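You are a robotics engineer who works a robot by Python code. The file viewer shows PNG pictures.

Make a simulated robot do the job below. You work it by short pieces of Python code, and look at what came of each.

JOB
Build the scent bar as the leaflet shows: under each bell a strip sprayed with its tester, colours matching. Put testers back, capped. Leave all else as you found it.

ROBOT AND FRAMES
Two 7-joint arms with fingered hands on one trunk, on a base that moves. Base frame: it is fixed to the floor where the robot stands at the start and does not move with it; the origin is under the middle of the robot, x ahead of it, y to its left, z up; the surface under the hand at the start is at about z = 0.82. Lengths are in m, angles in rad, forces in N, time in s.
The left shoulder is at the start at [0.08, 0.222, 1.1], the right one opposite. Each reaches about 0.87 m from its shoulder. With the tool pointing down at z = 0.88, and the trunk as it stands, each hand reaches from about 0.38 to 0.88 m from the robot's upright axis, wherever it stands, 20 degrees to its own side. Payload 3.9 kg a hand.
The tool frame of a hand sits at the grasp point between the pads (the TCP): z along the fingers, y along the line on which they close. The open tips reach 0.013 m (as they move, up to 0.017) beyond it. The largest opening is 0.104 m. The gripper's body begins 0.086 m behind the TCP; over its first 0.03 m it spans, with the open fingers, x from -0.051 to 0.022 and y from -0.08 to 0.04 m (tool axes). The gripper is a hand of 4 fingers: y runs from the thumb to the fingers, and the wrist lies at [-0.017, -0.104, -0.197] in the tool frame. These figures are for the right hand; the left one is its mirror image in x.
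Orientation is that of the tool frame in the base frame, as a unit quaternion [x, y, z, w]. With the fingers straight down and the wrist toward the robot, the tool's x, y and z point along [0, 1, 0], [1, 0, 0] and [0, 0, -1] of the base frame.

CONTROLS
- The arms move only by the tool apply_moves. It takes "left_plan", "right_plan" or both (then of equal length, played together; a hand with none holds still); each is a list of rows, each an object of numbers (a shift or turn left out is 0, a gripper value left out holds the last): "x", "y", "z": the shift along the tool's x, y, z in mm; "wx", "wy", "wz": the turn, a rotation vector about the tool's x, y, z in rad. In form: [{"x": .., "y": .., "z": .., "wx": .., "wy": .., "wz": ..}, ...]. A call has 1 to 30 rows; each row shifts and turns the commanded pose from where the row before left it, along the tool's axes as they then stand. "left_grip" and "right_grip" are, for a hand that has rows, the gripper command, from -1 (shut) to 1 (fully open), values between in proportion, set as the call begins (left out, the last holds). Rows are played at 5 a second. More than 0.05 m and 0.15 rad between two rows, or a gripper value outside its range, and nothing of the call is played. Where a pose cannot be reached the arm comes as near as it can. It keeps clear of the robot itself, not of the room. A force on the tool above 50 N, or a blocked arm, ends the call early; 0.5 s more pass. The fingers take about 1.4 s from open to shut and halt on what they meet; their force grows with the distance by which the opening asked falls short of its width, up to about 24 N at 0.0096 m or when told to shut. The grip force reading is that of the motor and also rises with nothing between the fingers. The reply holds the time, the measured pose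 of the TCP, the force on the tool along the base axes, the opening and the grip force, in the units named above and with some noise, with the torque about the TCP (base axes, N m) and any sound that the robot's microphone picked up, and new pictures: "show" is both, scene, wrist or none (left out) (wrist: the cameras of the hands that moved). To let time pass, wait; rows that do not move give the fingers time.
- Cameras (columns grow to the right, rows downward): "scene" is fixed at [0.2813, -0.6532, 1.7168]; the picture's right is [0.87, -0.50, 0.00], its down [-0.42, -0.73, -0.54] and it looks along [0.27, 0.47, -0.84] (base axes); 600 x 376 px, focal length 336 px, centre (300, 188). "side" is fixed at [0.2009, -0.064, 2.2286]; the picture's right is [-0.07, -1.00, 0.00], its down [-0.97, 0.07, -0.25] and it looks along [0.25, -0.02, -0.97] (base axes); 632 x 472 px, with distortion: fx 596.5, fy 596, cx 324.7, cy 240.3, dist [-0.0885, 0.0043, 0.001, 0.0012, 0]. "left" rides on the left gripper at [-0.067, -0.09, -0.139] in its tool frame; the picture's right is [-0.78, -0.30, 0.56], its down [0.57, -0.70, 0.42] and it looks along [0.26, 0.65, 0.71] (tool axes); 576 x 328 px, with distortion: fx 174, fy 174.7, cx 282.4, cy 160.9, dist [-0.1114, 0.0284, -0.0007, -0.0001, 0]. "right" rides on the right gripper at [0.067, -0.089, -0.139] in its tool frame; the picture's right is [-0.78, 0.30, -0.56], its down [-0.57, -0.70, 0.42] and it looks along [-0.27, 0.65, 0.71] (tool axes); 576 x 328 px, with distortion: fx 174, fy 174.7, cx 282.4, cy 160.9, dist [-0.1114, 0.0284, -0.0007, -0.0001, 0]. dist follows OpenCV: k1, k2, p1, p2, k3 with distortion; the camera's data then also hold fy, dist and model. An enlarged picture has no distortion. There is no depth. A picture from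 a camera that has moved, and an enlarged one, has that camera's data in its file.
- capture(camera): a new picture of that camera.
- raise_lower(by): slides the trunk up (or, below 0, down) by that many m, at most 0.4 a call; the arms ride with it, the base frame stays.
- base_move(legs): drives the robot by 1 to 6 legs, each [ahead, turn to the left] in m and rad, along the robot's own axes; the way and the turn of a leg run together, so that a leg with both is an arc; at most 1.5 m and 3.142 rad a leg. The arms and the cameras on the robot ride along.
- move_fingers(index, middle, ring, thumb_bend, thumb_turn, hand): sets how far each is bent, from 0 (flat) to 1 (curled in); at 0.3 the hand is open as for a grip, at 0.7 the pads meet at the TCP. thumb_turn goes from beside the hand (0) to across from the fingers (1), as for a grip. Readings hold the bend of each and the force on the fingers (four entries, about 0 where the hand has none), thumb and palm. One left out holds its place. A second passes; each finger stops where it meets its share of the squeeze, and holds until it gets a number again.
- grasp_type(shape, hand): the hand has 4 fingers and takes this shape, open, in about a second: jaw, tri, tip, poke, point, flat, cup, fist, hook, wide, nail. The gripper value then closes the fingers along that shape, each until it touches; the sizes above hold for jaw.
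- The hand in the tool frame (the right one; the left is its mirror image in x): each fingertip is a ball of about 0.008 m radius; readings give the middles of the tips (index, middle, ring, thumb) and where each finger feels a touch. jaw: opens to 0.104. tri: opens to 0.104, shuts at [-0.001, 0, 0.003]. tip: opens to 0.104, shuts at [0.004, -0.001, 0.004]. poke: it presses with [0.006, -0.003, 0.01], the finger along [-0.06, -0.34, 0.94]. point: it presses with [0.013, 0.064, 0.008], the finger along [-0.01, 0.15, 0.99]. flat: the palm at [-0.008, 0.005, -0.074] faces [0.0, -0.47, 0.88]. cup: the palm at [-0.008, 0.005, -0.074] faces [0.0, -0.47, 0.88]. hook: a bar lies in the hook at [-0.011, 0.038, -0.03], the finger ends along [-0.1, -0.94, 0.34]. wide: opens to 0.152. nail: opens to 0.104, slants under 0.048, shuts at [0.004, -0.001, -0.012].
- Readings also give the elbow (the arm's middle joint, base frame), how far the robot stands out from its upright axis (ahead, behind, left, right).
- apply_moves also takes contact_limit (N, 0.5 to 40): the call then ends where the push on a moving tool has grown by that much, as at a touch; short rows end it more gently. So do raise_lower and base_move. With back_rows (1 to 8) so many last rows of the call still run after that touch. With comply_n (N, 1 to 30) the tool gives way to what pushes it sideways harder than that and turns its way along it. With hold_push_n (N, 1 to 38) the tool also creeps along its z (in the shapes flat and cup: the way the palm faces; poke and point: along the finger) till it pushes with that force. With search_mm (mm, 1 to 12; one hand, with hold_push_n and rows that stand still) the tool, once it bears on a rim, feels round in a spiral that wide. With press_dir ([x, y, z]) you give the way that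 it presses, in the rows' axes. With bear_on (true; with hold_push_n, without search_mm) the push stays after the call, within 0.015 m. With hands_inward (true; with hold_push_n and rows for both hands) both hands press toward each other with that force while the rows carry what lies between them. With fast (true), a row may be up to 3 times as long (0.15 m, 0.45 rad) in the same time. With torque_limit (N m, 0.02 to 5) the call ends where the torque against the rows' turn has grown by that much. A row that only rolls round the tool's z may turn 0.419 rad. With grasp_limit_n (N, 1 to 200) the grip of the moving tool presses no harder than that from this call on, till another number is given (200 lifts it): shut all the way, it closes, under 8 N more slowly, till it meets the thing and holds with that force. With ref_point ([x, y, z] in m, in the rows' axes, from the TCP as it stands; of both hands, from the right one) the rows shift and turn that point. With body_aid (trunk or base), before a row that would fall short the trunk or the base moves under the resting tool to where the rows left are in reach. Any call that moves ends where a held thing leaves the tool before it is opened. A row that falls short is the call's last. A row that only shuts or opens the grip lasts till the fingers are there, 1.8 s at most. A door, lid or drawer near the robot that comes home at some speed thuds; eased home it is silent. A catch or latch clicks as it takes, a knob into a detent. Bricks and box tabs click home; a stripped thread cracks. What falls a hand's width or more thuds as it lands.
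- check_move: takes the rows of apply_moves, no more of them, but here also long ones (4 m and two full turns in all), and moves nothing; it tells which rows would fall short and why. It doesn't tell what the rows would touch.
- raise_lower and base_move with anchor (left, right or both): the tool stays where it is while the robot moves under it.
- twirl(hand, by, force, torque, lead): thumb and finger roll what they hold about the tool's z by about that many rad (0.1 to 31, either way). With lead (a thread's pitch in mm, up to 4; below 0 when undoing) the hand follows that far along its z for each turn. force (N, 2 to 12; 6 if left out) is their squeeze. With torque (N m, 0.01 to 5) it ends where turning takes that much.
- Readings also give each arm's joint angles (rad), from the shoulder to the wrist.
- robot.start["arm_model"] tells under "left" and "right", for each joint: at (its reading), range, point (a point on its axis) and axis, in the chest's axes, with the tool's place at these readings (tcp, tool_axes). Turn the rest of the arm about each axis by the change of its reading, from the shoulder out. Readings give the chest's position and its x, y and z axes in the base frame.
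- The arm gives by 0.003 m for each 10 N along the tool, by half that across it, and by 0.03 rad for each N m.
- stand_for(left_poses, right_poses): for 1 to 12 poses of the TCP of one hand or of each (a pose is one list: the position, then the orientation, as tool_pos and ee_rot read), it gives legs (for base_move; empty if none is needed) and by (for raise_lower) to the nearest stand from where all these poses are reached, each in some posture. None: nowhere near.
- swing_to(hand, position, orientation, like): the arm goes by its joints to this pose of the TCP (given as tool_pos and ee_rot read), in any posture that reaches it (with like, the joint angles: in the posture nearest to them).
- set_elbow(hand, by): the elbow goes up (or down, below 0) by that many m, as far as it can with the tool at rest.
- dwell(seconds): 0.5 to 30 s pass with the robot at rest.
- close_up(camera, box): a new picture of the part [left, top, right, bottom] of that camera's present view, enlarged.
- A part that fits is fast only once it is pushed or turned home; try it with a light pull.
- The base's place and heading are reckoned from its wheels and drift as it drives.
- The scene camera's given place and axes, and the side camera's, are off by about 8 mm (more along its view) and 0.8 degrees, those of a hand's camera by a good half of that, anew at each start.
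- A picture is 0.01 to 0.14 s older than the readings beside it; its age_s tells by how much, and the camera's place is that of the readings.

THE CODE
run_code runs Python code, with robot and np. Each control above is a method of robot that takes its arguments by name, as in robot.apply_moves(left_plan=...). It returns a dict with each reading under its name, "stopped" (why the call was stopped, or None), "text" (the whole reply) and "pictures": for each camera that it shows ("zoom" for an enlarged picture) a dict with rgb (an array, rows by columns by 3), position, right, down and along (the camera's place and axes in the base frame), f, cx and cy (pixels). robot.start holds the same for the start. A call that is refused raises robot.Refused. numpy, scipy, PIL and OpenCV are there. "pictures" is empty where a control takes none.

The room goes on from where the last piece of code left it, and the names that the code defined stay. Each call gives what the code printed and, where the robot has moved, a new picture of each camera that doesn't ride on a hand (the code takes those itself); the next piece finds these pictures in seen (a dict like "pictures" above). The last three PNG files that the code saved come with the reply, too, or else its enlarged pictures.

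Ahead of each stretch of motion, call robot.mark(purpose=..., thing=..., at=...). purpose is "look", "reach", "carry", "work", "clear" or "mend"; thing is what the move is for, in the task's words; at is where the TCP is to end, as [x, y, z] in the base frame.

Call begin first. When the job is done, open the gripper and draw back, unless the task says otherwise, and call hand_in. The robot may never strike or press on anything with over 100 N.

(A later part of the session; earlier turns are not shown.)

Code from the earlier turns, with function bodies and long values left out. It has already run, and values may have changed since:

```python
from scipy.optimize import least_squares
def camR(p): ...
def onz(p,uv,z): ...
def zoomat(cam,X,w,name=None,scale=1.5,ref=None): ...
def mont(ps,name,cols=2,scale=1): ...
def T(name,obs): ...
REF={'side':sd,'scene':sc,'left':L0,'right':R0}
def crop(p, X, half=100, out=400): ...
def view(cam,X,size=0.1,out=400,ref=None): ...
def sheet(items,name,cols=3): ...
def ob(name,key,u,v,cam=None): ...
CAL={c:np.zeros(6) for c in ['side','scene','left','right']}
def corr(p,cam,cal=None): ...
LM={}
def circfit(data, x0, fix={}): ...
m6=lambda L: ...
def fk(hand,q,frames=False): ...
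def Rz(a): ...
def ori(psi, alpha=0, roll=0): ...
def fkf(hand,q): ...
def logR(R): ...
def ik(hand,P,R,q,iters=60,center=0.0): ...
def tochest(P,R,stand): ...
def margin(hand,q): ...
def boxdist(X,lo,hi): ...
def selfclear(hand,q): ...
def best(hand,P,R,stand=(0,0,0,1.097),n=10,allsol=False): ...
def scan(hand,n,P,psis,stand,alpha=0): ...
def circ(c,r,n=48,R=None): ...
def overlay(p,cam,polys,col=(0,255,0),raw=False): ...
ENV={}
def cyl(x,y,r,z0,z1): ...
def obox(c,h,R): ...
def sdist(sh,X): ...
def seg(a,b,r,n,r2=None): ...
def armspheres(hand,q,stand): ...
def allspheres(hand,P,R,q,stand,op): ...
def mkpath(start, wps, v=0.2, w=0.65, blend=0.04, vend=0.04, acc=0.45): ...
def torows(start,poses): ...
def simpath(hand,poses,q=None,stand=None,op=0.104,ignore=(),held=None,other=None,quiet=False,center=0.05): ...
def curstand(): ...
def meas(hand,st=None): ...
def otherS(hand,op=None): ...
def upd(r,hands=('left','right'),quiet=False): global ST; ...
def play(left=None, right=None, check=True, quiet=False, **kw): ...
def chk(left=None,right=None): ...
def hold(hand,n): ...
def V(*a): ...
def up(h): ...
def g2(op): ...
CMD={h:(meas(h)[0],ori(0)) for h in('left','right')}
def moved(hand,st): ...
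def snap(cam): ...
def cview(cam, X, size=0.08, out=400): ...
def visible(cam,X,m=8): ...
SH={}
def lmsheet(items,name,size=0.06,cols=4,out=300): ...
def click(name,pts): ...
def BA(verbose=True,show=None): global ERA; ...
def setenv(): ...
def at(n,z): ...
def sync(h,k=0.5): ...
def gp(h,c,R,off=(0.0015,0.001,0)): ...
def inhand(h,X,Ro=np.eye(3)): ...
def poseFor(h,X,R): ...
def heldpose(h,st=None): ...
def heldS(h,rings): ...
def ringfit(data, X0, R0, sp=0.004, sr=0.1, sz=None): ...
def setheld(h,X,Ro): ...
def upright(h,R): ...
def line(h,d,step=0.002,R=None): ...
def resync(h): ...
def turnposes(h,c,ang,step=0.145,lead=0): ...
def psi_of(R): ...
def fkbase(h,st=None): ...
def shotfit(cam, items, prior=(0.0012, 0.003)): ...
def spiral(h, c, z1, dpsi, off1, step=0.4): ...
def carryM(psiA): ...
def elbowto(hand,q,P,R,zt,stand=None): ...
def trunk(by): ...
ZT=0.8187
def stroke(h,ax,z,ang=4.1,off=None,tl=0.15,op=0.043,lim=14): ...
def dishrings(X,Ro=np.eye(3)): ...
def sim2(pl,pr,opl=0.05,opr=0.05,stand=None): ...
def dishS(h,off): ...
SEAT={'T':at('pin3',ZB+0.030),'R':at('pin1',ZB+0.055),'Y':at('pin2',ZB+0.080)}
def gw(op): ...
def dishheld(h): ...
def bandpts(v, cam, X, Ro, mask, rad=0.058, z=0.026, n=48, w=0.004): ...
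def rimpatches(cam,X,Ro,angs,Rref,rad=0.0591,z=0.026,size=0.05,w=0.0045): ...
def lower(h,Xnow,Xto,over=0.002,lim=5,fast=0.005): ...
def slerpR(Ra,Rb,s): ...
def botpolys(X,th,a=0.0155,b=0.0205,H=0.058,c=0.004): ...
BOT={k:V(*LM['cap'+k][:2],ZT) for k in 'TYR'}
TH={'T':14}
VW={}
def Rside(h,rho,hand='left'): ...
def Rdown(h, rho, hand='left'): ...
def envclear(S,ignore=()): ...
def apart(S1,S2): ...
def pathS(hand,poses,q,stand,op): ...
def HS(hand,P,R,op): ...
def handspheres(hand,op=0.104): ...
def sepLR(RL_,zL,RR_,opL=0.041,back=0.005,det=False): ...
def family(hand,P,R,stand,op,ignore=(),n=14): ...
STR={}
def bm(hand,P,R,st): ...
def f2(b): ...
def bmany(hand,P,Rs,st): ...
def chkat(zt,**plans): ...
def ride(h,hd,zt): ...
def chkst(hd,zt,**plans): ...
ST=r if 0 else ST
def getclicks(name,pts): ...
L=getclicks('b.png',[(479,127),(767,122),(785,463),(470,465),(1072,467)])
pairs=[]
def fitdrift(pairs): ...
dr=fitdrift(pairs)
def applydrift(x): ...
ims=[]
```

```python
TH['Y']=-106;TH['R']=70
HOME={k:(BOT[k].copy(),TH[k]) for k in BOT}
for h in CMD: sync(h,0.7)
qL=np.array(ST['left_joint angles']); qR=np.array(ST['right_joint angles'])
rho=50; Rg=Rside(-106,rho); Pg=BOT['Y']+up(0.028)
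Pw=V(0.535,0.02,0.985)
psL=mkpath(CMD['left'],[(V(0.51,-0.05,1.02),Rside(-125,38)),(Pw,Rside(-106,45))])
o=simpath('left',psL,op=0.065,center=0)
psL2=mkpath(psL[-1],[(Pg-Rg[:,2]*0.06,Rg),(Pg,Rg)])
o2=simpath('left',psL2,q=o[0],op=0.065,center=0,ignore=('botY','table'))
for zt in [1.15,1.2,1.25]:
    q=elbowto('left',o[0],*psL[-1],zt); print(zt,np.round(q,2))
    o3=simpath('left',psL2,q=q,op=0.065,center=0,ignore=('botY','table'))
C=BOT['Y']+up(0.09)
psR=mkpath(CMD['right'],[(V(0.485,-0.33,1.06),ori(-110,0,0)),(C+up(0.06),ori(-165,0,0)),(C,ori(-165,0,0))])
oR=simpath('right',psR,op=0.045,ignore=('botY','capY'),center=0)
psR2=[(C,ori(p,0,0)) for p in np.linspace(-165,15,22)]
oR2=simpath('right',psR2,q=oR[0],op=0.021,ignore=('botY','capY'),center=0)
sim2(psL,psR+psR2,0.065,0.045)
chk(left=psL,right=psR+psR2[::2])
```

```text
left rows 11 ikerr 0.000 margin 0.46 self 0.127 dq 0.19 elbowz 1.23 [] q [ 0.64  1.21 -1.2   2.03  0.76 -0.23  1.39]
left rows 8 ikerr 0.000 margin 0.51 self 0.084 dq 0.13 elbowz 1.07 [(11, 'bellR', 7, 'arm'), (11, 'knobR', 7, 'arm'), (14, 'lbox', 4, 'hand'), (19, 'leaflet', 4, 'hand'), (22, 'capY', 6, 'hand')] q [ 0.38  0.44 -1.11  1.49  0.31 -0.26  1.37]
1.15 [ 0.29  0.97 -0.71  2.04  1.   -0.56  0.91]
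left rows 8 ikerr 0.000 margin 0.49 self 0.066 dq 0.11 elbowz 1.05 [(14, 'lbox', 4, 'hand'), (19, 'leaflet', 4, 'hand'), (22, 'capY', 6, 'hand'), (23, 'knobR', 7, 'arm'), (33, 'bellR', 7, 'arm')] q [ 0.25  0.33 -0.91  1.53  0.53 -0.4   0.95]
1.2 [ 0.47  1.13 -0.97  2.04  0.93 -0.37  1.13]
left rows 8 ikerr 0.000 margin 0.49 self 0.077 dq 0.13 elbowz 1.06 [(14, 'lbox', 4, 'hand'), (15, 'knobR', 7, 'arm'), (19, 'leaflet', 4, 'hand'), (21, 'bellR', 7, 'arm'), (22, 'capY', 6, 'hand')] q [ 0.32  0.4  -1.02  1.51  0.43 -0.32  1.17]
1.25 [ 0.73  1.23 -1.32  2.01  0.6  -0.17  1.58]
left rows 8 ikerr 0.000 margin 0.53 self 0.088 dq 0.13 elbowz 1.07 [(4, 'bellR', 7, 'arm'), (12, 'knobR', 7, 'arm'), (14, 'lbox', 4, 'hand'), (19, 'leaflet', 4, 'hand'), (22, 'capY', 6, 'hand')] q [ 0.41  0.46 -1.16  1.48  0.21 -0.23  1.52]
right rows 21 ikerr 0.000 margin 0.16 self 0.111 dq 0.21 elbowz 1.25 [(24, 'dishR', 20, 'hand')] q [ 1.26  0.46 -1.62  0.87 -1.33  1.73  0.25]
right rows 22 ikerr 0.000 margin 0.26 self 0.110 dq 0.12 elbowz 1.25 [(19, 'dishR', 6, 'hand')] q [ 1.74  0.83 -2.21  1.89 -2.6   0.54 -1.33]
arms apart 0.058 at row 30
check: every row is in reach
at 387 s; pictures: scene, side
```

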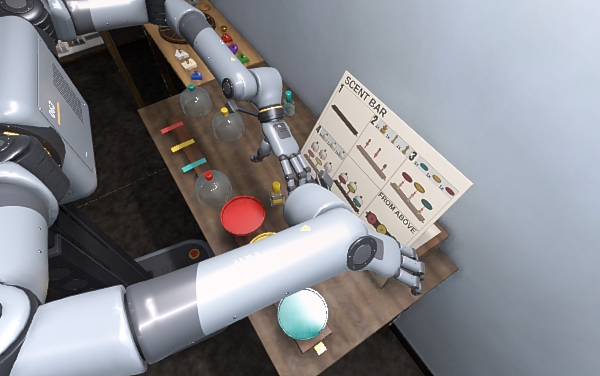

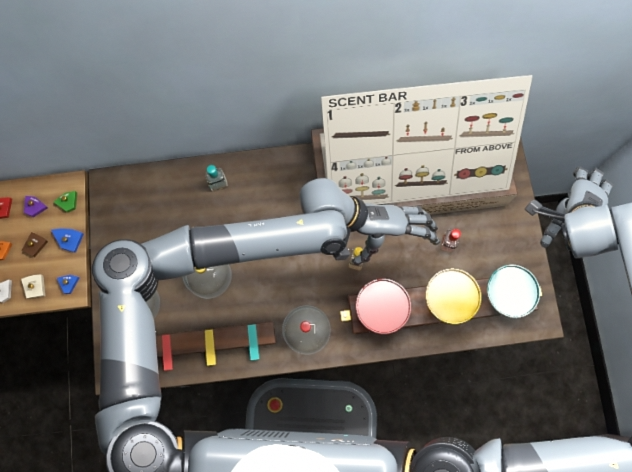

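```python
def armclear(hand,q,stand=None,keys=None):
    X,r=armspheres(hand,q,stand or curstand()); return envclear((X,r))
for h,rho in [(-106,50),(-106,44),(-114,46),(-98,46)]:
    Rg=Rside(h,rho); Pg=BOT['Y']+up(0.028); print('h',h,'rho',rho,'hand env %.3f %s'%envclear(HS('left',Pg,Rg,0.065),('botY','capY','table')))
    psa=mkpath(psL[-1],[(Pg-Rg[:,2]*0.07+up(0.01),Rg)])
    oa=simpath('left',psa,q=o[0],op=0.065,center=0,ignore=('botY','table'))
    psb=mkpath(psa[-1],[(Pg,Rg)])
    ob_=simpath('left',psb,q=oa[0],op=0.065,center=0,ignore=('botY','table'))
    for zt in [1.2,1.25,1.3]:
        q=elbowto('left',oa[0],*psa[-1],zt); print('  ',zt,np.round(q,2),end=' ')
        o3=simpath('left',psb,q=q,op=0.065,center=0,ignore=('botY','table','capY'))
```

```text
h -106 rho 50 hand env 0.028 lbox
left rows 6 ikerr 0.000 margin 0.51 self 0.122 dq 0.13 elbowz 1.10 [(14, 'lbox', 5, 'hand'), (21, 'leaflet', 5, 'hand')] q [ 0.43  0.69 -1.11  1.73  0.42 -0.31  1.42]
left rows 4 ikerr 0.000 margin 0.82 self 0.084 dq 0.09 elbowz 1.07 [(10, 'bellR', 3, 'arm'), (11, 'knobR', 3, 'arm'), (17, 'lbox', 0, 'hand'), (21, 'leaflet', 0, 'hand'), (22, 'capY', 2, 'hand')] q [ 0.38  0.44 -1.11  1.49  0.31 -0.26  1.38]
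   1.2 [ 0.7   0.79 -1.39  1.5  -0.95 -0.02  3.06] left rows 4 ikerr 0.000 margin 0.03 self 0.101 dq 0.09 elbowz 1.10 [(17, 'lbox', 0, 'hand'), (21, 'leaflet', 0, 'hand'), (32, 'bellY', 0, 'arm')] q [ 0.58  0.53 -1.31  1.27 -0.95 -0.02  2.89]
   1.25 [ 0.7   0.79 -1.39  1.5  -0.95 -0.02  3.06] left rows 4 ikerr 0.000 margin 0.03 self 0.101 dq 0.09 elbowz 1.10 [(17, 'lbox', 0, 'hand'), (21, 'leaflet', 0, 'hand'), (32, 'bellY', 0, 'arm')] q [ 0.58  0.53 -1.31  1.27 -0.95 -0.02  2.89]
   1.3 [ 0.7   0.79 -1.39  1.5  -0.95 -0.02  3.06] left rows 4 ikerr 0.000 margin 0.03 self 0.101 dq 0.09 elbowz 1.10 [(17, 'lbox', 0, 'hand'), (21, 'leaflet', 0, 'hand'), (32, 'bellY', 0, 'arm')] q [ 0.58  0.53 -1.31  1.27 -0.95 -0.02  2.89]
h -106 rho 44 hand env 0.029 lbox
left rows 6 ikerr 0.000 margin 0.50 self 0.121 dq 0.13 elbowz 1.11 [(20, 'lbox', 5, 'hand'), (26, 'leaflet', 5, 'hand')] q [ 0.46  0.68 -1.12  1.78  0.34 -0.44  1.46]
left rows 4 ikerr 0.000 margin 0.78 self 0.085 dq 0.09 elbowz 1.07 [(11, 'knobR', 3, 'arm'), (19, 'lbox', 0, 'hand'), (20, 'bellR', 3, 'arm'), (22, 'capY', 2, 'hand'), (24, 'leaflet', 0, 'hand')] q [ 0.4   0.45 -1.13  1.52  0.21 -0.37  1.44]
   1.2 [ 0.91  0.82 -1.65  1.63 -0.49 -0.22  2.73] left rows 4 ikerr 0.000 margin 0.28 self 0.112 dq 0.09 elbowz 1.14 [(19, 'lbox', 0, 'hand'), (24, 'leaflet', 0, 'hand'), (29, 'bellR', 3, 'arm')] q [ 0.77  0.58 -1.58  1.38 -0.58 -0.21  2.7 ]
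   1.25 [ 1.05  0.81 -1.78  1.58 -0.77 -0.22  3.13] left rows 4 ikerr 0.000 margin 0.03 self 0.115 dq 0.16 elbowz 1.15 [(19, 'lbox', 0, 'hand'), (24, 'leaflet', 0, 'hand')] q [ 0.85  0.59 -1.66  1.35 -0.75 -0.21  2.96]
   1.3 [ 1.05  0.81 -1.78  1.58 -0.77 -0.22  3.13] left rows 4 ikerr 0.000 margin 0.03 self 0.115 dq 0.16 elbowz 1.15 [(19, 'lbox', 0, 'hand'), (24, 'leaflet', 0, 'hand')] q [ 0.85  0.59 -1.66  1.35 -0.75 -0.21  2.96]
h -114 rho 46 hand env 0.018 lbox
left rows 6 ikerr 0.000 margin 0.51 self 0.132 dq 0.11 elbowz 1.15 [(11, 'lbox', 5, 'hand'), (17, 'leaflet', 5, 'hand')] q [ 0.66  0.75 -1.29  1.71  0.65 -0.26  1.31]
left rows 4 ikerr 0.000 margin 0.84 self 0.099 dq 0.08 elbowz 1.10 [(12, 'lbox', 0, 'hand'), (17, 'leaflet', 0, 'hand'), (22, 'capY', 2, 'hand'), (28, 'bellR', 3, 'arm'), (35, 'knobR', 3, 'arm')] q [ 0.56  0.52 -1.27  1.5   0.52 -0.24  1.28]
   1.2 [ 0.84  0.79 -1.54  1.53 -0.32 -0.01  2.43] left rows 4 ikerr 0.000 margin 0.59 self 0.108 dq 0.08 elbowz 1.12 [(12, 'lbox', 0, 'hand'), (17, 'leaflet', 0, 'hand'), (34, 'bellR', 3, 'arm')] q [ 0.71  0.56 -1.47  1.32 -0.36 -0.02  2.34]
   1.25 [ 0.84  0.79 -1.54  1.53 -0.32 -0.01  2.43] left rows 4 ikerr 0.000 margin 0.59 self 0.108 dq 0.08 elbowz 1.12 [(12, 'lbox', 0, 'hand'), (17, 'leaflet', 0, 'hand'), (34, 'bellR', 3, 'arm')] q [ 0.71  0.56 -1.47  1.32 -0.36 -0.02  2.34]
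   1.3 [ 0.84  0.79 -1.54  1.53 -0.32 -0.01  2.43] left rows 4 ikerr 0.000 margin 0.59 self 0.108 dq 0.08 elbowz 1.12 [(12, 'lbox', 0, 'hand'), (17, 'leaflet', 0, 'hand'), (34, 'bellR', 3, 'arm')] q [ 0.71  0.56 -1.47  1.32 -0.36 -0.02  2.34]
h -98 rho 46 hand env 0.027 bellR
left rows 6 ikerr 0.000 margin 0.50 self 0.108 dq 0.16 elbowz 1.08 [(25, 'lbox', 4, 'hand'), (34, 'leaflet', 5, 'hand')] q [ 0.28  0.59 -1.01  1.8   0.12 -0.51  1.56]
left rows 4 ikerr 0.000 margin 0.75 self 0.070 dq 0.10 elbowz 1.05 [(-11, 'knobR', 3, 'arm'), (10, 'bellR', 3, 'arm'), (22, 'capY', 2, 'hand'), (25, 'lbox', 0, 'hand'), (31, 'leaflet', 0, 'hand')] q [ 0.26  0.35 -1.02  1.51 -0.02 -0.41  1.55]
   1.2 [ 0.91  0.83 -1.7   1.68 -0.56 -0.4   2.9 ] left rows 4 ikerr 0.000 margin 0.08 self 0.113 dq 0.10 elbowz 1.14 [(15, 'bellR', 3, 'arm'), (25, 'lbox', 0, 'hand'), (31, 'leaflet', 0, 'hand')] q [ 0.81  0.58 -1.66  1.41 -0.66 -0.38  2.93]
   1.25 [ 0.97  0.82 -1.76  1.68 -0.61 -0.41  2.99] left rows 4 ikerr 0.000 margin 0.03 self 0.114 dq 0.09 elbowz 1.15 [(18, 'bellR', 3, 'arm'), (25, 'lbox', 0, 'hand'), (31, 'leaflet', 0, 'hand')] q [ 0.83  0.58 -1.69  1.41 -0.67 -0.39  2.97]
   1.3 [ 0.97  0.82 -1.76  1.68 -0.61 -0.41  2.99] left rows 4 ikerr 0.000 margin 0.03 self 0.114 dq 0.09 elbowz 1.15 [(18, 'bellR', 3, 'arm'), (25, 'lbox', 0, 'hand'), (31, 'leaflet', 0, 'hand')] q [ 0.83  0.58 -1.69  1.41 -0.67 -0.39  2.97]
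at 387 s; pictures: none, as the robot has not moved
```

```python
robot.mark(purpose='reach',thing='yellow tester',at=[float(v) for v in C])
r=robot.grasp_type(shape='tri',hand='left'); upd(r,('left',)); print(r['left_fingertips'],r['left_bend'])
r=robot.grasp_type(shape='jaw',hand='right'); upd(r,('right',)); print(r['right_fingertips'],r['right_bend'])
Pw=V(0.53,0.015,0.985)
psL=mkpath(CMD['left'],[(V(0.51,-0.05,1.02),Rside(-128,38)),(Pw,Rside(-112,44))])
Rr0=ori(-160,0,0)
Pr=C-Rr0@V(-0.0025,0,0)
psR=mkpath(CMD['right'],[(V(0.485,-0.33,1.05),ori(-108,0,0)),(Pr+up(0.07),Rr0),(Pr+up(0.04),Rr0)])
sim2(psL,psR,0.065,0.06)
o=simpath('left',psL,op=0.104,center=0); oR=simpath('right',psR,op=0.06,center=0)
r=play(left=psL,right=psR,left_grip=g2(0.065),right_grip=g2(0.042))
print(r['left_fingertips'],r['right_fingertips'])
for c in ('scene','side','left','right'): snap(c)
ims=[]
for cam in ('right','left'):
    if visible(cam,BOT['Y']+up(0.08)):
        VW['Y',cam]=cview(cam,BOT['Y']+up(0.08),0.1,500); ims.append(overlay(VW['Y',cam],cam,botpolys(BOT['Y'],TH['Y'])))
mont(ims,'b.png',2,1)
mont([REF['left']['rgb'],REF['right']['rgb']],'a.png',2,1.6)
```

```text
t 388.1 stopped: None 
  left [ 0.4589 -0.2215  1.052 ] dcmd [-0.2 -0.7 -0.6] [-0.1  0.   0. ] F [0.2, 0.4, 1.0] T [0.0, 0.01, -0.03] op 0.1001 gf 0.0 ff [0.0, 0.0, 0.1, 0.1, 0.0, 0.0] 
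     q [1.316, 0.588, -1.353, 1.693, 1.773, -0.632, 0.045] elbow [0.3942, 0.2461, 1.2793] chestz 1.3136
[[-0.0121, 0.0601, 0.0022], [0.0109, 0.0601, 0.0027], [0.0294, -0.007, -0.0514], [-0.0002, -0.0606, 0.0011]] [0.29, 0.3, 0.93, 0.19, 0.97]
t 389.1 stopped: None 
  right [ 0.4987 -0.5367  1.1379] dcmd [-0.3 -0.4 -0.8] [0.1 0.2 0.1] F [0.2, 0.2, -0.4] T [0.04, 0.01, 0.0] op 0.0975 gf 0.0 ff [0.0, 0.1, 0.1, 0.0, 0.0, 0.0] 
     q [1.611, 1.843, -1.759, 1.674, -1.752, 0.904, -2.302] elbow [0.0741, -0.5026, 1.4159] chestz 1.3136
[[0.0123, 0.0594, 0.0018], [-0.0099, 0.0621, 0.0028], [-0.0352, 0.0646, -0.0012], [-0.0008, -0.0598, 0.0012]] [0.31, 0.29, 0.27, 0.34, 0.98]
arms apart 0.101 at row 19
left rows 10 ikerr 0.000 margin 0.48 self 0.127 dq 0.18 elbowz 1.26 [] q [ 0.84  1.24 -1.38  2.02  1.05 -0.17  1.14]
right rows 20 ikerr 0.000 margin 0.16 self 0.117 dq 0.21 elbowz 1.27 [(31, 'capY', 19, 'hand')] q [ 1.32  0.52 -1.6   0.98 -1.34  1.79  0.23]
t 394.8 stopped: None {"left joints allow a turn about the tool's z of": [0.0, -2.618], "right joints allow a turn about the tool's z of": [2.618, -4.887]}
  left [0.5317 0.013  0.9854] dcmd [ 1.7 -2.   0.4] [ 0.   0.  -0.1] F [-1.1, 0.3, 0.6] T [0.02, -0.02, 0.01] op 0.0648 gf 0.0 ff [0.0, 0.0, 0.0, 0.0, 0.0, 0.0] 
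     q [0.829, 1.229, -1.358, 2.016, 1.073, -0.187, 1.112] elbow [0.2845, 0.434, 1.264] chestz 1.3159
  right [ 0.4909 -0.1605  0.9496] dcmd [ 0.6 -2.   0.9] [-0.1  0.3  0.1] F [0.8, -0.1, 0.4] T [0.01, 0.02, 0.0] op 0.0414 gf 0.1 ff [0.0, 0.0, 0.0, 0.0, 0.0, 0.1] 
     q [1.342, 0.518, -1.649, 0.974, -1.306, 1.772, 0.222] elbow [0.3384, -0.3102, 1.2773] chestz 1.3159
[[-0.0097, 0.0399, 0.0045], [0.0113, 0.0395, 0.0038], [0.0305, -0.0073, -0.054], [-0.0002, -0.0415, 0.0035]] [[0.0094, 0.0281, 0.0044], [-0.0111, 0.0295, 0.0043], [-0.0317, 0.0283, 0.0003], [0.0004, -0.0302, 0.0033]]
at 395 s; pictures: scene, side, b.png, a.png
```

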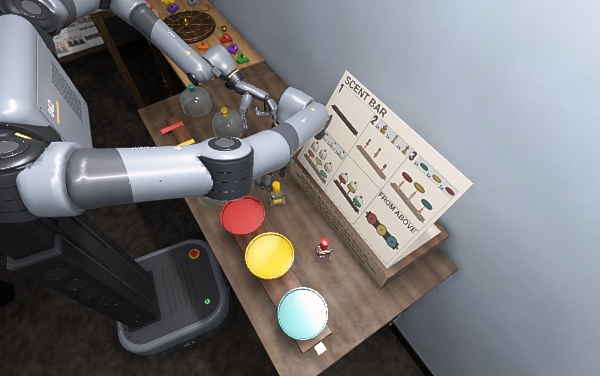

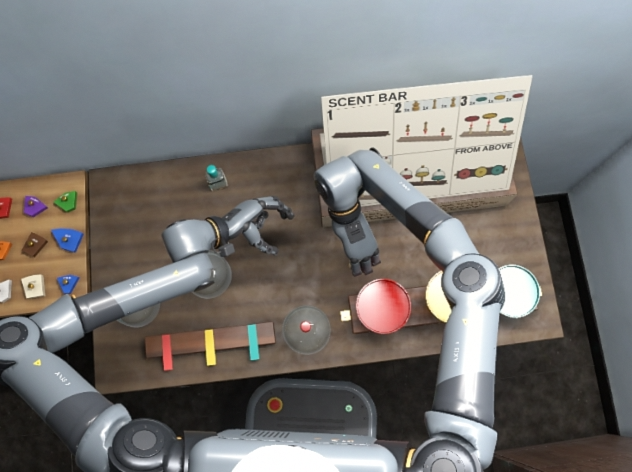

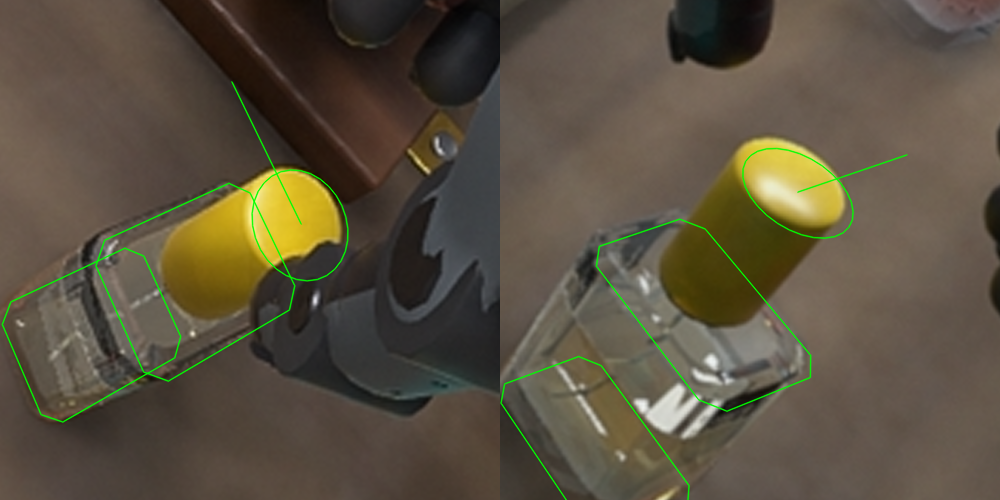

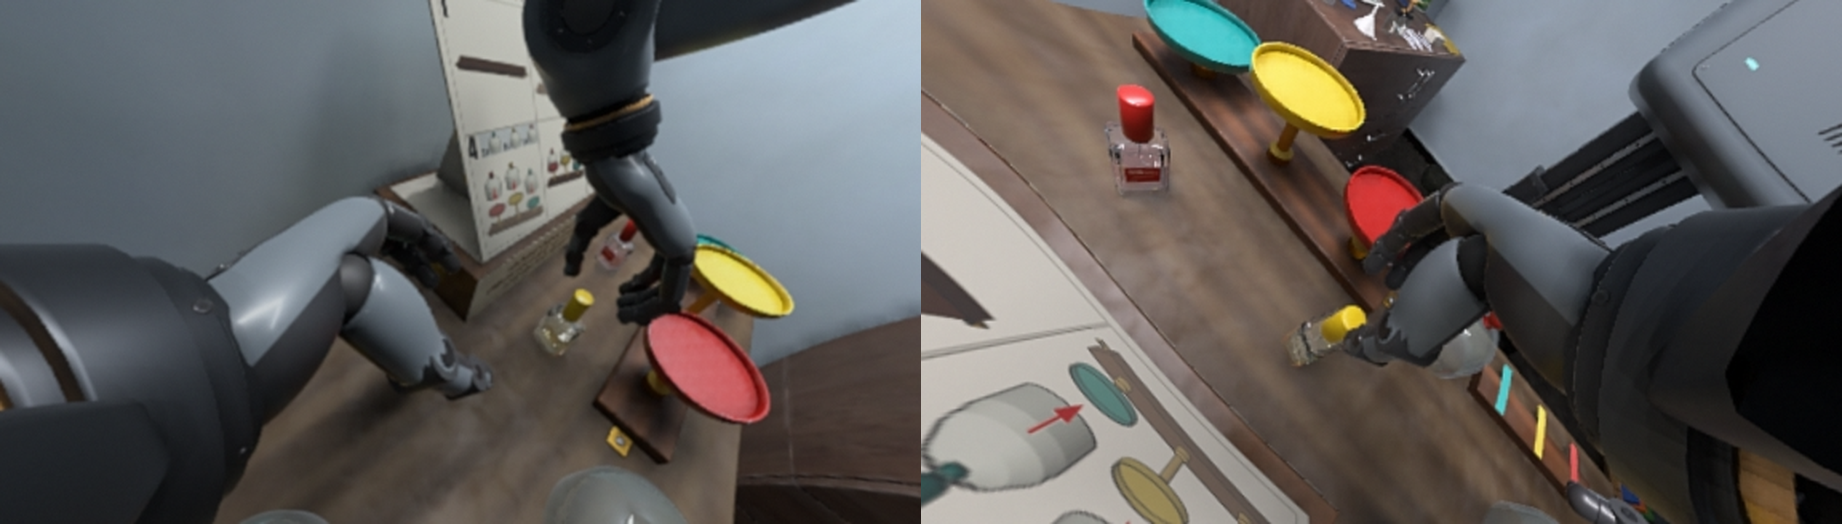

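```python
Xr=onz(corr(VW['Y','right'],'right'),(293,219),0.9182); Xl=onz(corr(VW['Y','left'],'left'),(292,182),0.9182)
print(np.round((Xr-LM['capY'])*1000,1),np.round((Xl-LM['capY'])*1000,1))
Xc=0.7*Xr+0.3*LM['capY']
sync('right',0.8)
Cg=V(Xc[0],Xc[1],0.9075)
Pr=Cg-Rr0@V(-0.002,0,0)
ps=mkpath(CMD['right'],[(Pr+up(0.02),Rr0),(Pr,Rr0)],v=0.1)
r=play(right=ps,contact_limit=5)
r=play(right=hold('right',3),right_grip=-1,grasp_limit_n=9)
print(r['right_fingertips'],r.get('right_touch'))
```

```text
[ 0.7 -1.7 -0. ] [ 1.9 -1.3 -0. ]
t 396.9 stopped: None {"right joints allow a turn about the tool's z of": [2.618, -4.887]}
  right [ 0.4895 -0.1597  0.9091] dcmd [-1.1 -0.4  1.6] [0.3 0.1 0.1] F [0.3, 0.6, 0.1] T [0.03, 0.01, -0.02] op 0.0414 gf 0.0 ff [0.1, 0.1, 0.1, 0.0, 0.0, 0.0] 
     q [1.286, 0.452, -1.672, 0.873, -1.328, 1.719, 0.175] elbow [0.3368, -0.2964, 1.2549] chestz 1.316
t 398.8 stopped: None {'left_mean force': [0.03, 0.02, -0.14], 'right_mean force': [0.24, -0.01, 0.26], 'right_touch': [[0.0036, 0.0065, 0.004], [-0.0083, 0.0077, 0.0043], None, [-0.0008, -0.0123, 0.0027]], "right joints allow a turn about the tool's z of": [2.618, -4.887]}
  right [ 0.4896 -0.1598  0.9095] dcmd [-1.  -0.5  2. ] [0.3 0.1 0.1] F [0.3, -0.2, 0.4] T [0.01, 0.01, -0.01] op 0.0104 gf 6.3 ff [3.3, 3.7, 0.0, 0.0, 7.3, 0.0] 
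     q [1.286, 0.452, -1.672, 0.874, -1.328, 1.719, 0.176] elbow [0.3368, -0.2964, 1.2549] chestz 1.316
[[0.0082, 0.0109, 0.0033], [-0.0106, 0.0127, 0.0039], [-0.0303, 0.0068, 0.0008], [0.0002, -0.0176, 0.0035]] [[0.0036, 0.0065, 0.004], [-0.0083, 0.0077, 0.0043], None, [-0.0008, -0.0123, 0.0027]]
at 399 s; pictures: scene, side
```

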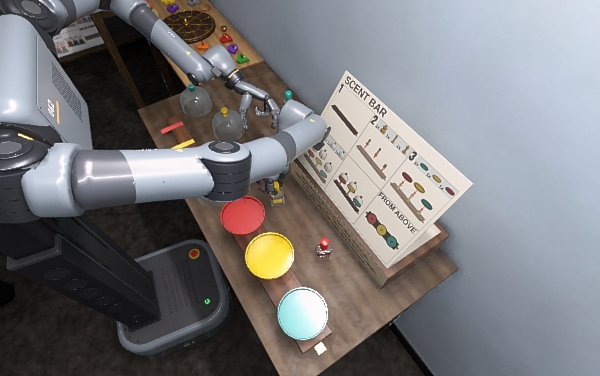

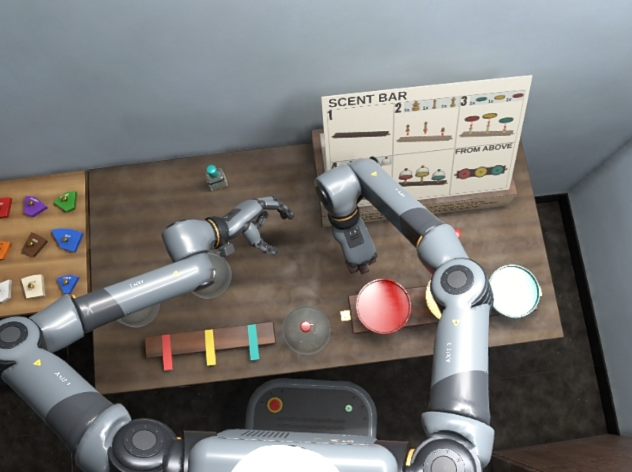

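```python
robot.mark(purpose='carry',thing='yellow tester',at=[float(v) for v in Cg])
CAPOFF=V(-0.0025,-0.0018,0)
sync('right',0.7)
P,R=CMD['right']; Cnow=P+R@CAPOFF; print(Cnow)
r=play(right=[(P+up(0.002),R),(P+up(0.005),R),(P+up(0.005),R),(P+up(0.005),R),(P+up(0.005),R)])
for c in ('scene','left','right'): snap(c)
ims=[]
Xb=V(Cnow[0],Cnow[1],ZT+0.005)
for cam in ('scene','left','right'):
    v=cview(cam,BOT['Y']+up(0.05),0.13,500); ims.append(overlay(v,cam,botpolys(Xb,TH['Y'])[:3]))
mont(ims,'b.png',3,1)
```

```text
[ 0.4907 -0.1567  0.9089]
t 400.3 stopped: None {'left_mean force': [-0.15, -0.09, 0.07], 'right_mean force': [-0.33, -0.34, -1.09], 'right_touch': [[0.0051, 0.0074, 0.0038], [-0.0089, 0.0071, 0.0045], None, [0.0003, -0.0119, 0.003]], "right joints allow a turn about the tool's z of": [2.618, -4.887]}
  right [ 0.4909 -0.1593  0.9128] dcmd [ 1.   0.3 -1.1] [0.2 0.  0.1] F [-0.5, 0.0, -0.4] T [0.01, 0.0, 0.01] op 0.0096 gf 8.6 ff [4.7, 4.7, 0.0, 0.1, 9.2, 0.0] 
     q [1.293, 0.461, -1.669, 0.885, -1.326, 1.724, 0.182] elbow [0.3384, -0.2993, 1.2581] chestz 1.3159
at 400 s; pictures: scene, side, b.png
```

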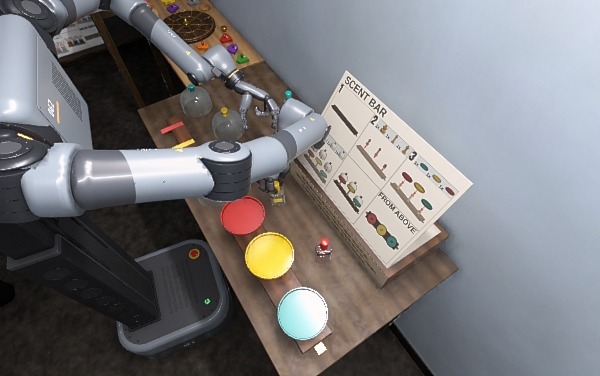

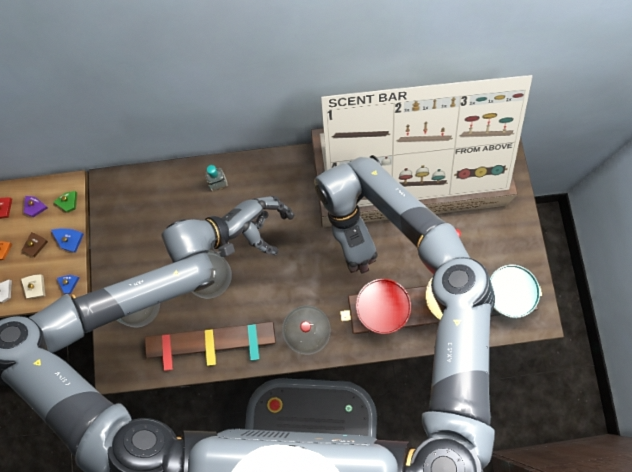

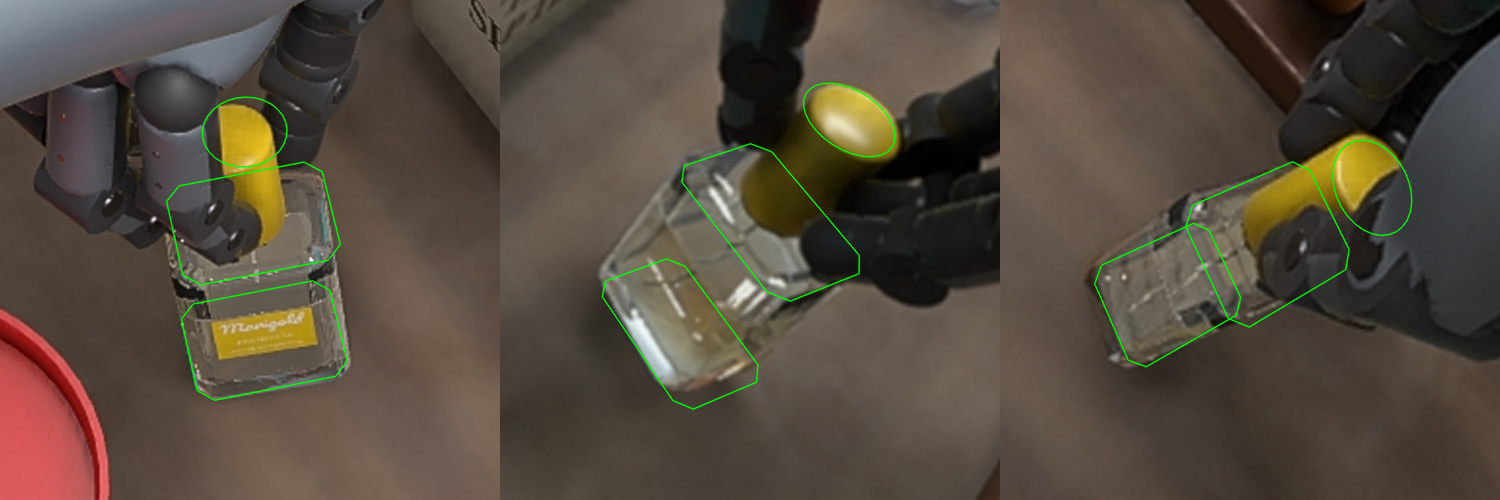

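```python
P,R=CMD['right']; Ca=P+R@CAPOFF
psi0=psi_of(R); dpsi=176
n=22; ps=[]
for k in range(1,n+1):
    s=k/n; Rk=Rz(np.radians(dpsi*s))@R; zk=0.003*np.sin(np.pi*s)**0.5 if k<n else 0
    ps.append((Ca+up(zk)-Rk@CAPOFF,Rk))
r=play(right=ps)
for c in ('scene','left','right','side'): snap(c)
Pm,Rm=meas('right'); Cm=Pm+Rm@CAPOFF
Xb=V(Cm[0],Cm[1],Cm[2]-0.0902); print(Xb)
ims=[]
for cam in ('scene','left','right','side'):
    v=cview(cam,BOT['Y']+up(0.05),0.13,450); VW['Y',cam]=v; ims.append(overlay(v,cam,botpolys(Xb,70)[:3]))
mont(ims,'b.png',4,1)
```

```text
t 405.3 stopped: None {'right_touch': [[0.0048, 0.0063, 0.0044], [-0.0089, 0.0068, 0.0044], None, [0.0002, -0.0128, 0.0038]], "right joints allow a turn about the tool's z of": [5.585, -1.92]}
  right [ 0.4908 -0.1535  0.9128] dcmd [-1.   0.3 -1.1] [ 0.1 -0.1 -0.1] F [0.7, 0.0, -1.1] T [0.02, 0.03, -0.02] op 0.0103 gf 9.0 ff [4.2, 5.9, 0.0, 0.0, 9.5, 0.1] 
     q [1.74, 0.824, -2.206, 1.878, -2.585, 0.531, -1.361] elbow [0.3166, -0.3623, 1.3997] chestz 1.3148
[ 0.4898 -0.1564  0.8226]
at 405 s; pictures: scene, side, b.png
```

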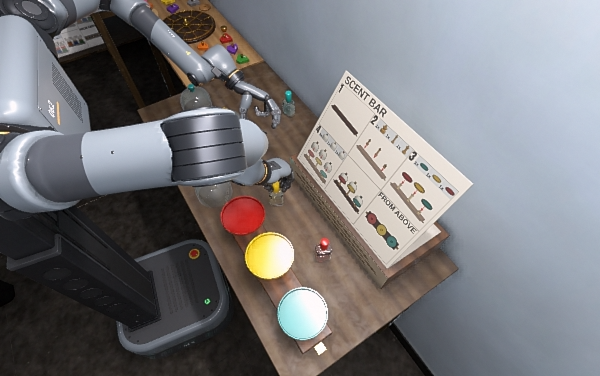

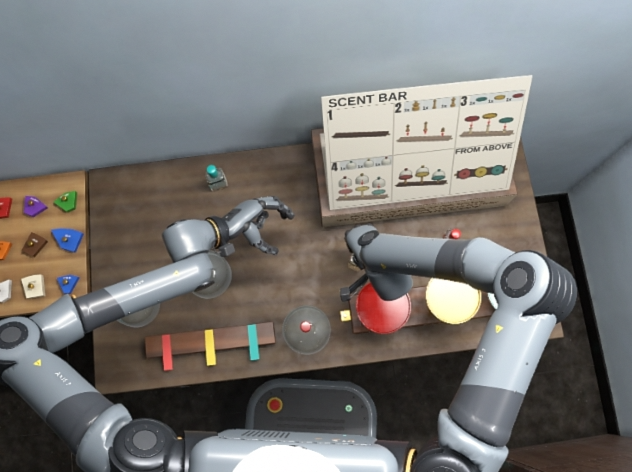

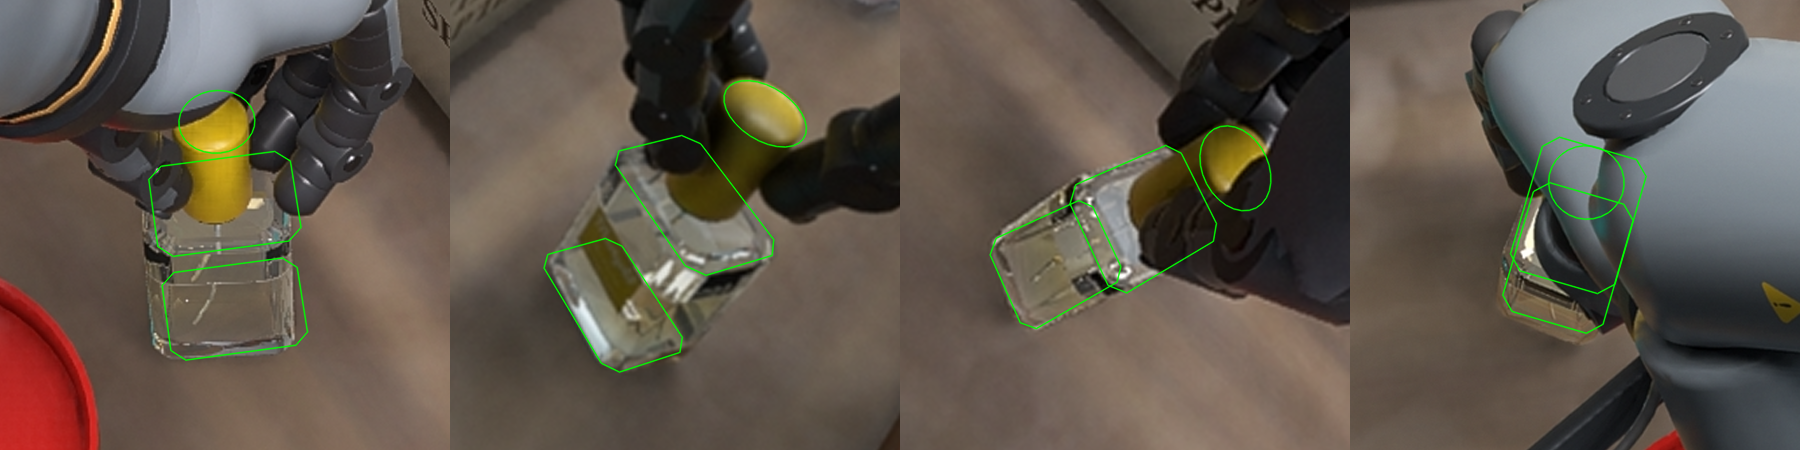

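```python
BOT['Y']=V(0.4872,-0.1562,ZT); TH['Y']=66
rho=46; Rg=Rside(-112,rho); hz=V(np.cos(np.radians(-112)),np.sin(np.radians(-112)),0)
Pg=BOT['Y']+up(0.027)-hz*0.002
sync('left',0.7); sync('right',0.7)
P,R=CMD['right']
psR=[(P+V(0,0,-0.002),R),(P+V(-0.001,0,-0.0035),R),(P+V(-0.002,0,-0.0045),R)]
Ppre=Pg-Rg[:,2]*0.05+up(0.004)
psL=mkpath(CMD['left'],[(Pg-Rg[:,2]*0.09+V(-0.006,0,0.015),Rg),(Ppre,Rg)])
psL2=mkpath(psL[-1],[(Pg,Rg)],v=0.08)
o=simpath('left',psL,op=0.065,center=0,ignore=('botY','table'),other=otherS('left',0.021))
o2=simpath('left',psL2,q=o[0],op=0.065,center=0,ignore=('botY',),other=otherS('left',0.021))
```

```text
left rows 7 ikerr 0.000 margin 0.51 self 0.118 dq 0.12 elbowz 1.11 [(11, 'other', 4, 'hand'), (15, 'lbox', 5, 'hand'), (20, 'leaflet', 5, 'hand'), (29, 'capY', 6, 'hand')] q [ 0.54  0.66 -1.2   1.67  0.58 -0.31  1.25]
left rows 4 ikerr 0.000 margin 0.88 self 0.094 dq 0.04 elbowz 1.09 [(6, 'other', 3, 'hand'), (9, 'table', 3, 'hand'), (20, 'capY', 2, 'hand'), (20, 'lbox', 1, 'hand'), (26, 'leaflet', 0, 'hand'), (27, 'bellR', 3, 'arm'), (29, 'knobR', 3, 'arm')] q [ 0.49  0.5  -1.19  1.51  0.5  -0.28  1.23]
at 405 s; pictures: none, as the robot has not moved
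```

```python
robot.mark(purpose='reach',thing='yellow tester',at=[float(v) for v in Pg])
r=play(left=psL,right=psR)
for c in ('scene','left','right','side'): snap(c)
o2=simpath('left',psL2,op=0.065,center=0,ignore=('botY',),other=otherS('left',0.021))
ims=[]
for cam in ('scene','left','right'):
    v=cview(cam,BOT['Y']+up(0.05),0.13,500); VW['Y',cam]=v; ims.append(overlay(v,cam,botpolys(BOT['Y'],TH['Y'])[:3]))
mont(ims,'b.png',3,1)
mont([REF['left']['rgb'],REF['right']['rgb']],'a.png',2,1.6)
```

```text
t 407.7 stopped: None {'right_touch': [[0.0048, 0.0059, 0.004], [-0.0092, 0.0062, 0.0036], None, [-0.0002, -0.0129, 0.0033]], "left joints allow a turn about the tool's z of": [1.571, -2.793], "right joints allow a turn about the tool's z of": [5.76, -1.92]}
  left [ 0.5008 -0.1202  0.8854] dcmd [-0.6  0.8  1. ] [-0.2 -0.2 -0.1] F [0.1, 0.4, 0.1] T [0.0, -0.01, 0.03] op 0.0648 gf 0.0 ff [0.0, 0.1, 0.0, 0.1, 0.0, 0.0] 
     q [0.531, 0.656, -1.185, 1.672, 0.595, -0.314, 1.229] elbow [0.273, 0.3373, 1.113] chestz 1.3141
  right [ 0.4904 -0.1533  0.9088] dcmd [1.3 0.3 0.2] [-0.1  0.  -0.2] F [0.0, -0.6, 2.0] T [0.02, -0.03, -0.03] op 0.0106 gf 9.1 ff [4.4, 5.9, 0.1, 0.0, 10.1, 0.0] 
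     q [1.689, 0.853, -2.159, 1.874, -2.574, 0.55, -1.419] elbow [0.3121, -0.3731, 1.3901] chestz 1.3141
left rows 4 ikerr 0.000 margin 0.88 self 0.093 dq 0.05 elbowz 1.08 [(4, 'other', 3, 'hand'), (9, 'table', 3, 'hand'), (20, 'capY', 2, 'hand'), (20, 'lbox', 1, 'hand'), (26, 'leaflet', 0, 'hand'), (28, 'bellR', 3, 'arm'), (29, 'knobR', 3, 'arm')] q [ 0.48  0.49 -1.18  1.51  0.51 -0.29  1.21]
at 408 s; pictures: scene, side, b.png, a.png
```

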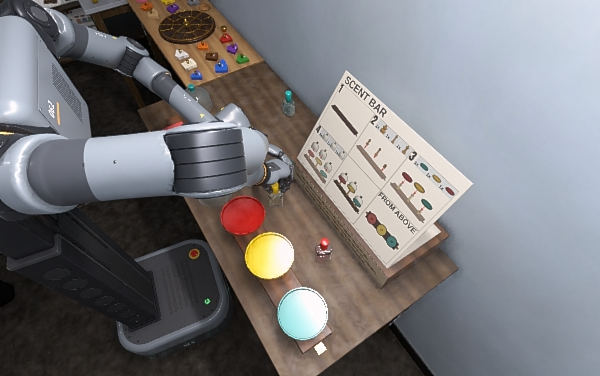

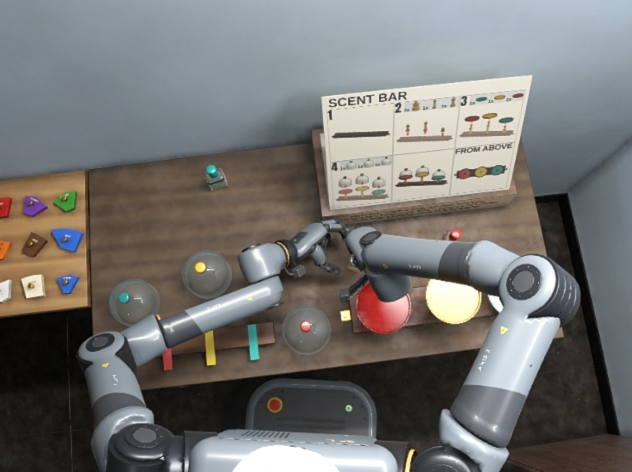

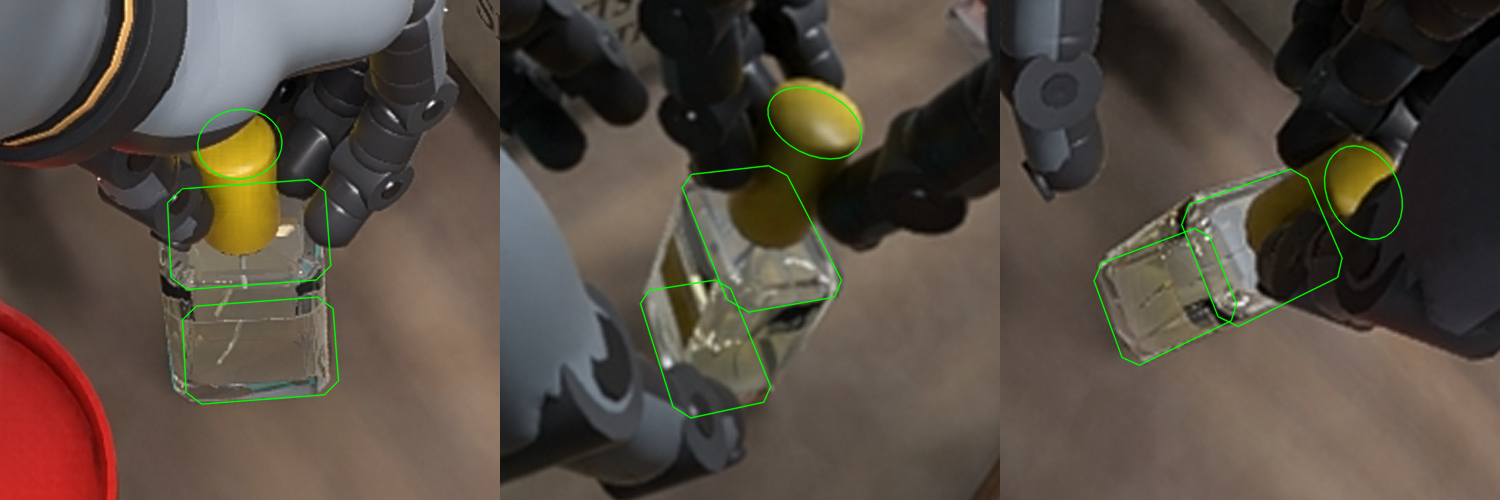

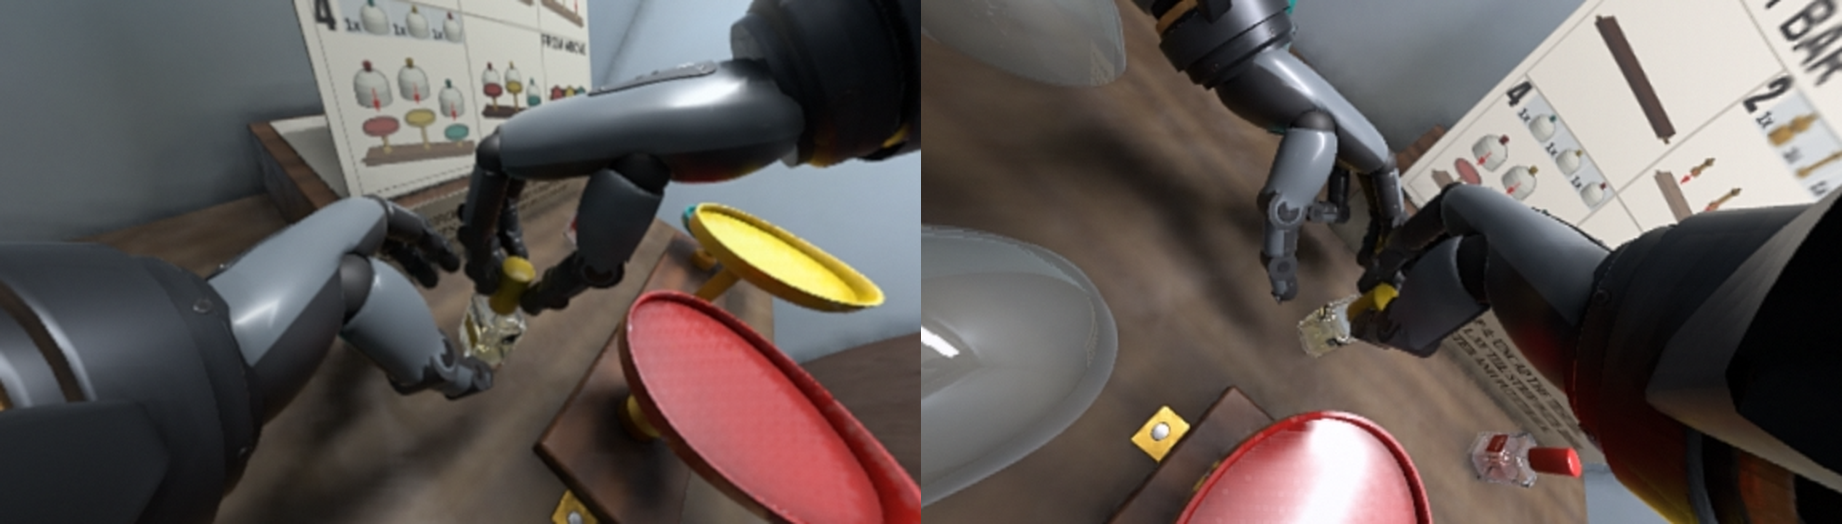

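```python
sync('left',0.7)
Pg=V(0.4862,-0.156,ZT+0.026)-hz*0.003
psL2=mkpath(CMD['left'],[(Pg-hz*0.02+up(0.008),Rg),(Pg,Rg)],v=0.08)
r=play(left=psL2,contact_limit=5)
if not r['stopped']:
    r=play(left=hold('left',3),left_grip=-1,grasp_limit_n=18)
    print(r['left_fingertips'],r.get('left_touch'))
```

```text
t 410.4 stopped: None {'right_touch': [[0.0047, 0.006, 0.0034], [-0.0089, 0.0051, 0.0031], None, [0.0004, -0.0115, 0.0026]], "left joints allow a turn about the tool's z of": [1.396, -1.047]}
  left [ 0.4872 -0.1518  0.8436] dcmd [-0.1  1.4 -1.1] [-0.1 -0.   0.2] F [0.1, 1.0, 0.3] T [-0.01, 0.0, 0.0] op 0.0648 gf 0.1 ff [0.0, 0.1, 0.0, 0.0, 0.1, 0.0] 
     q [0.463, 0.489, -1.168, 1.513, 0.503, -0.291, 1.199] elbow [0.2546, 0.2995, 1.0841] chestz 1.314
t 412.7 stopped: None {'left_mean force': [0.13, -0.22, 0.06], 'left_touch': [[-0.0083, 0.0225, 0.0039], [0.0112, 0.0243, 0.0044], None, [0.0005, -0.018, 0.0026]], 'right_mean force': [-0.79, 0.06, 1.55], 'right_touch': [[0.0059, 0.0065, 0.004], [-0.0086, 0.0059, 0.0025], None, [0.0006, -0.012, 0.0029]], "left joints allow a turn about the tool's z of": [1.396, -1.047]}
  left [ 0.4873 -0.1519  0.8436] dcmd [-0.   1.3 -1.1] [-0.1 -0.2  0.3] F [-0.2, -0.3, 0.2] T [-0.04, -0.01, -0.04] op 0.0374 gf 18.0 ff [7.7, 8.7, 0.0, 0.0, 16.0, 0.0] 
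     q [0.463, 0.489, -1.169, 1.513, 0.503, -0.291, 1.199] elbow [0.2546, 0.2995, 1.0841] chestz 1.3141
[[-0.0086, 0.028, 0.0044], [0.0111, 0.0292, 0.0045], [0.0305, -0.0066, -0.0596], [0.0, -0.024, 0.0029]] [[-0.0083, 0.0225, 0.0039], [0.0112, 0.0243, 0.0044], None, [0.0005, -0.018, 0.0026]]
at 413 s; pictures: scene, side
```

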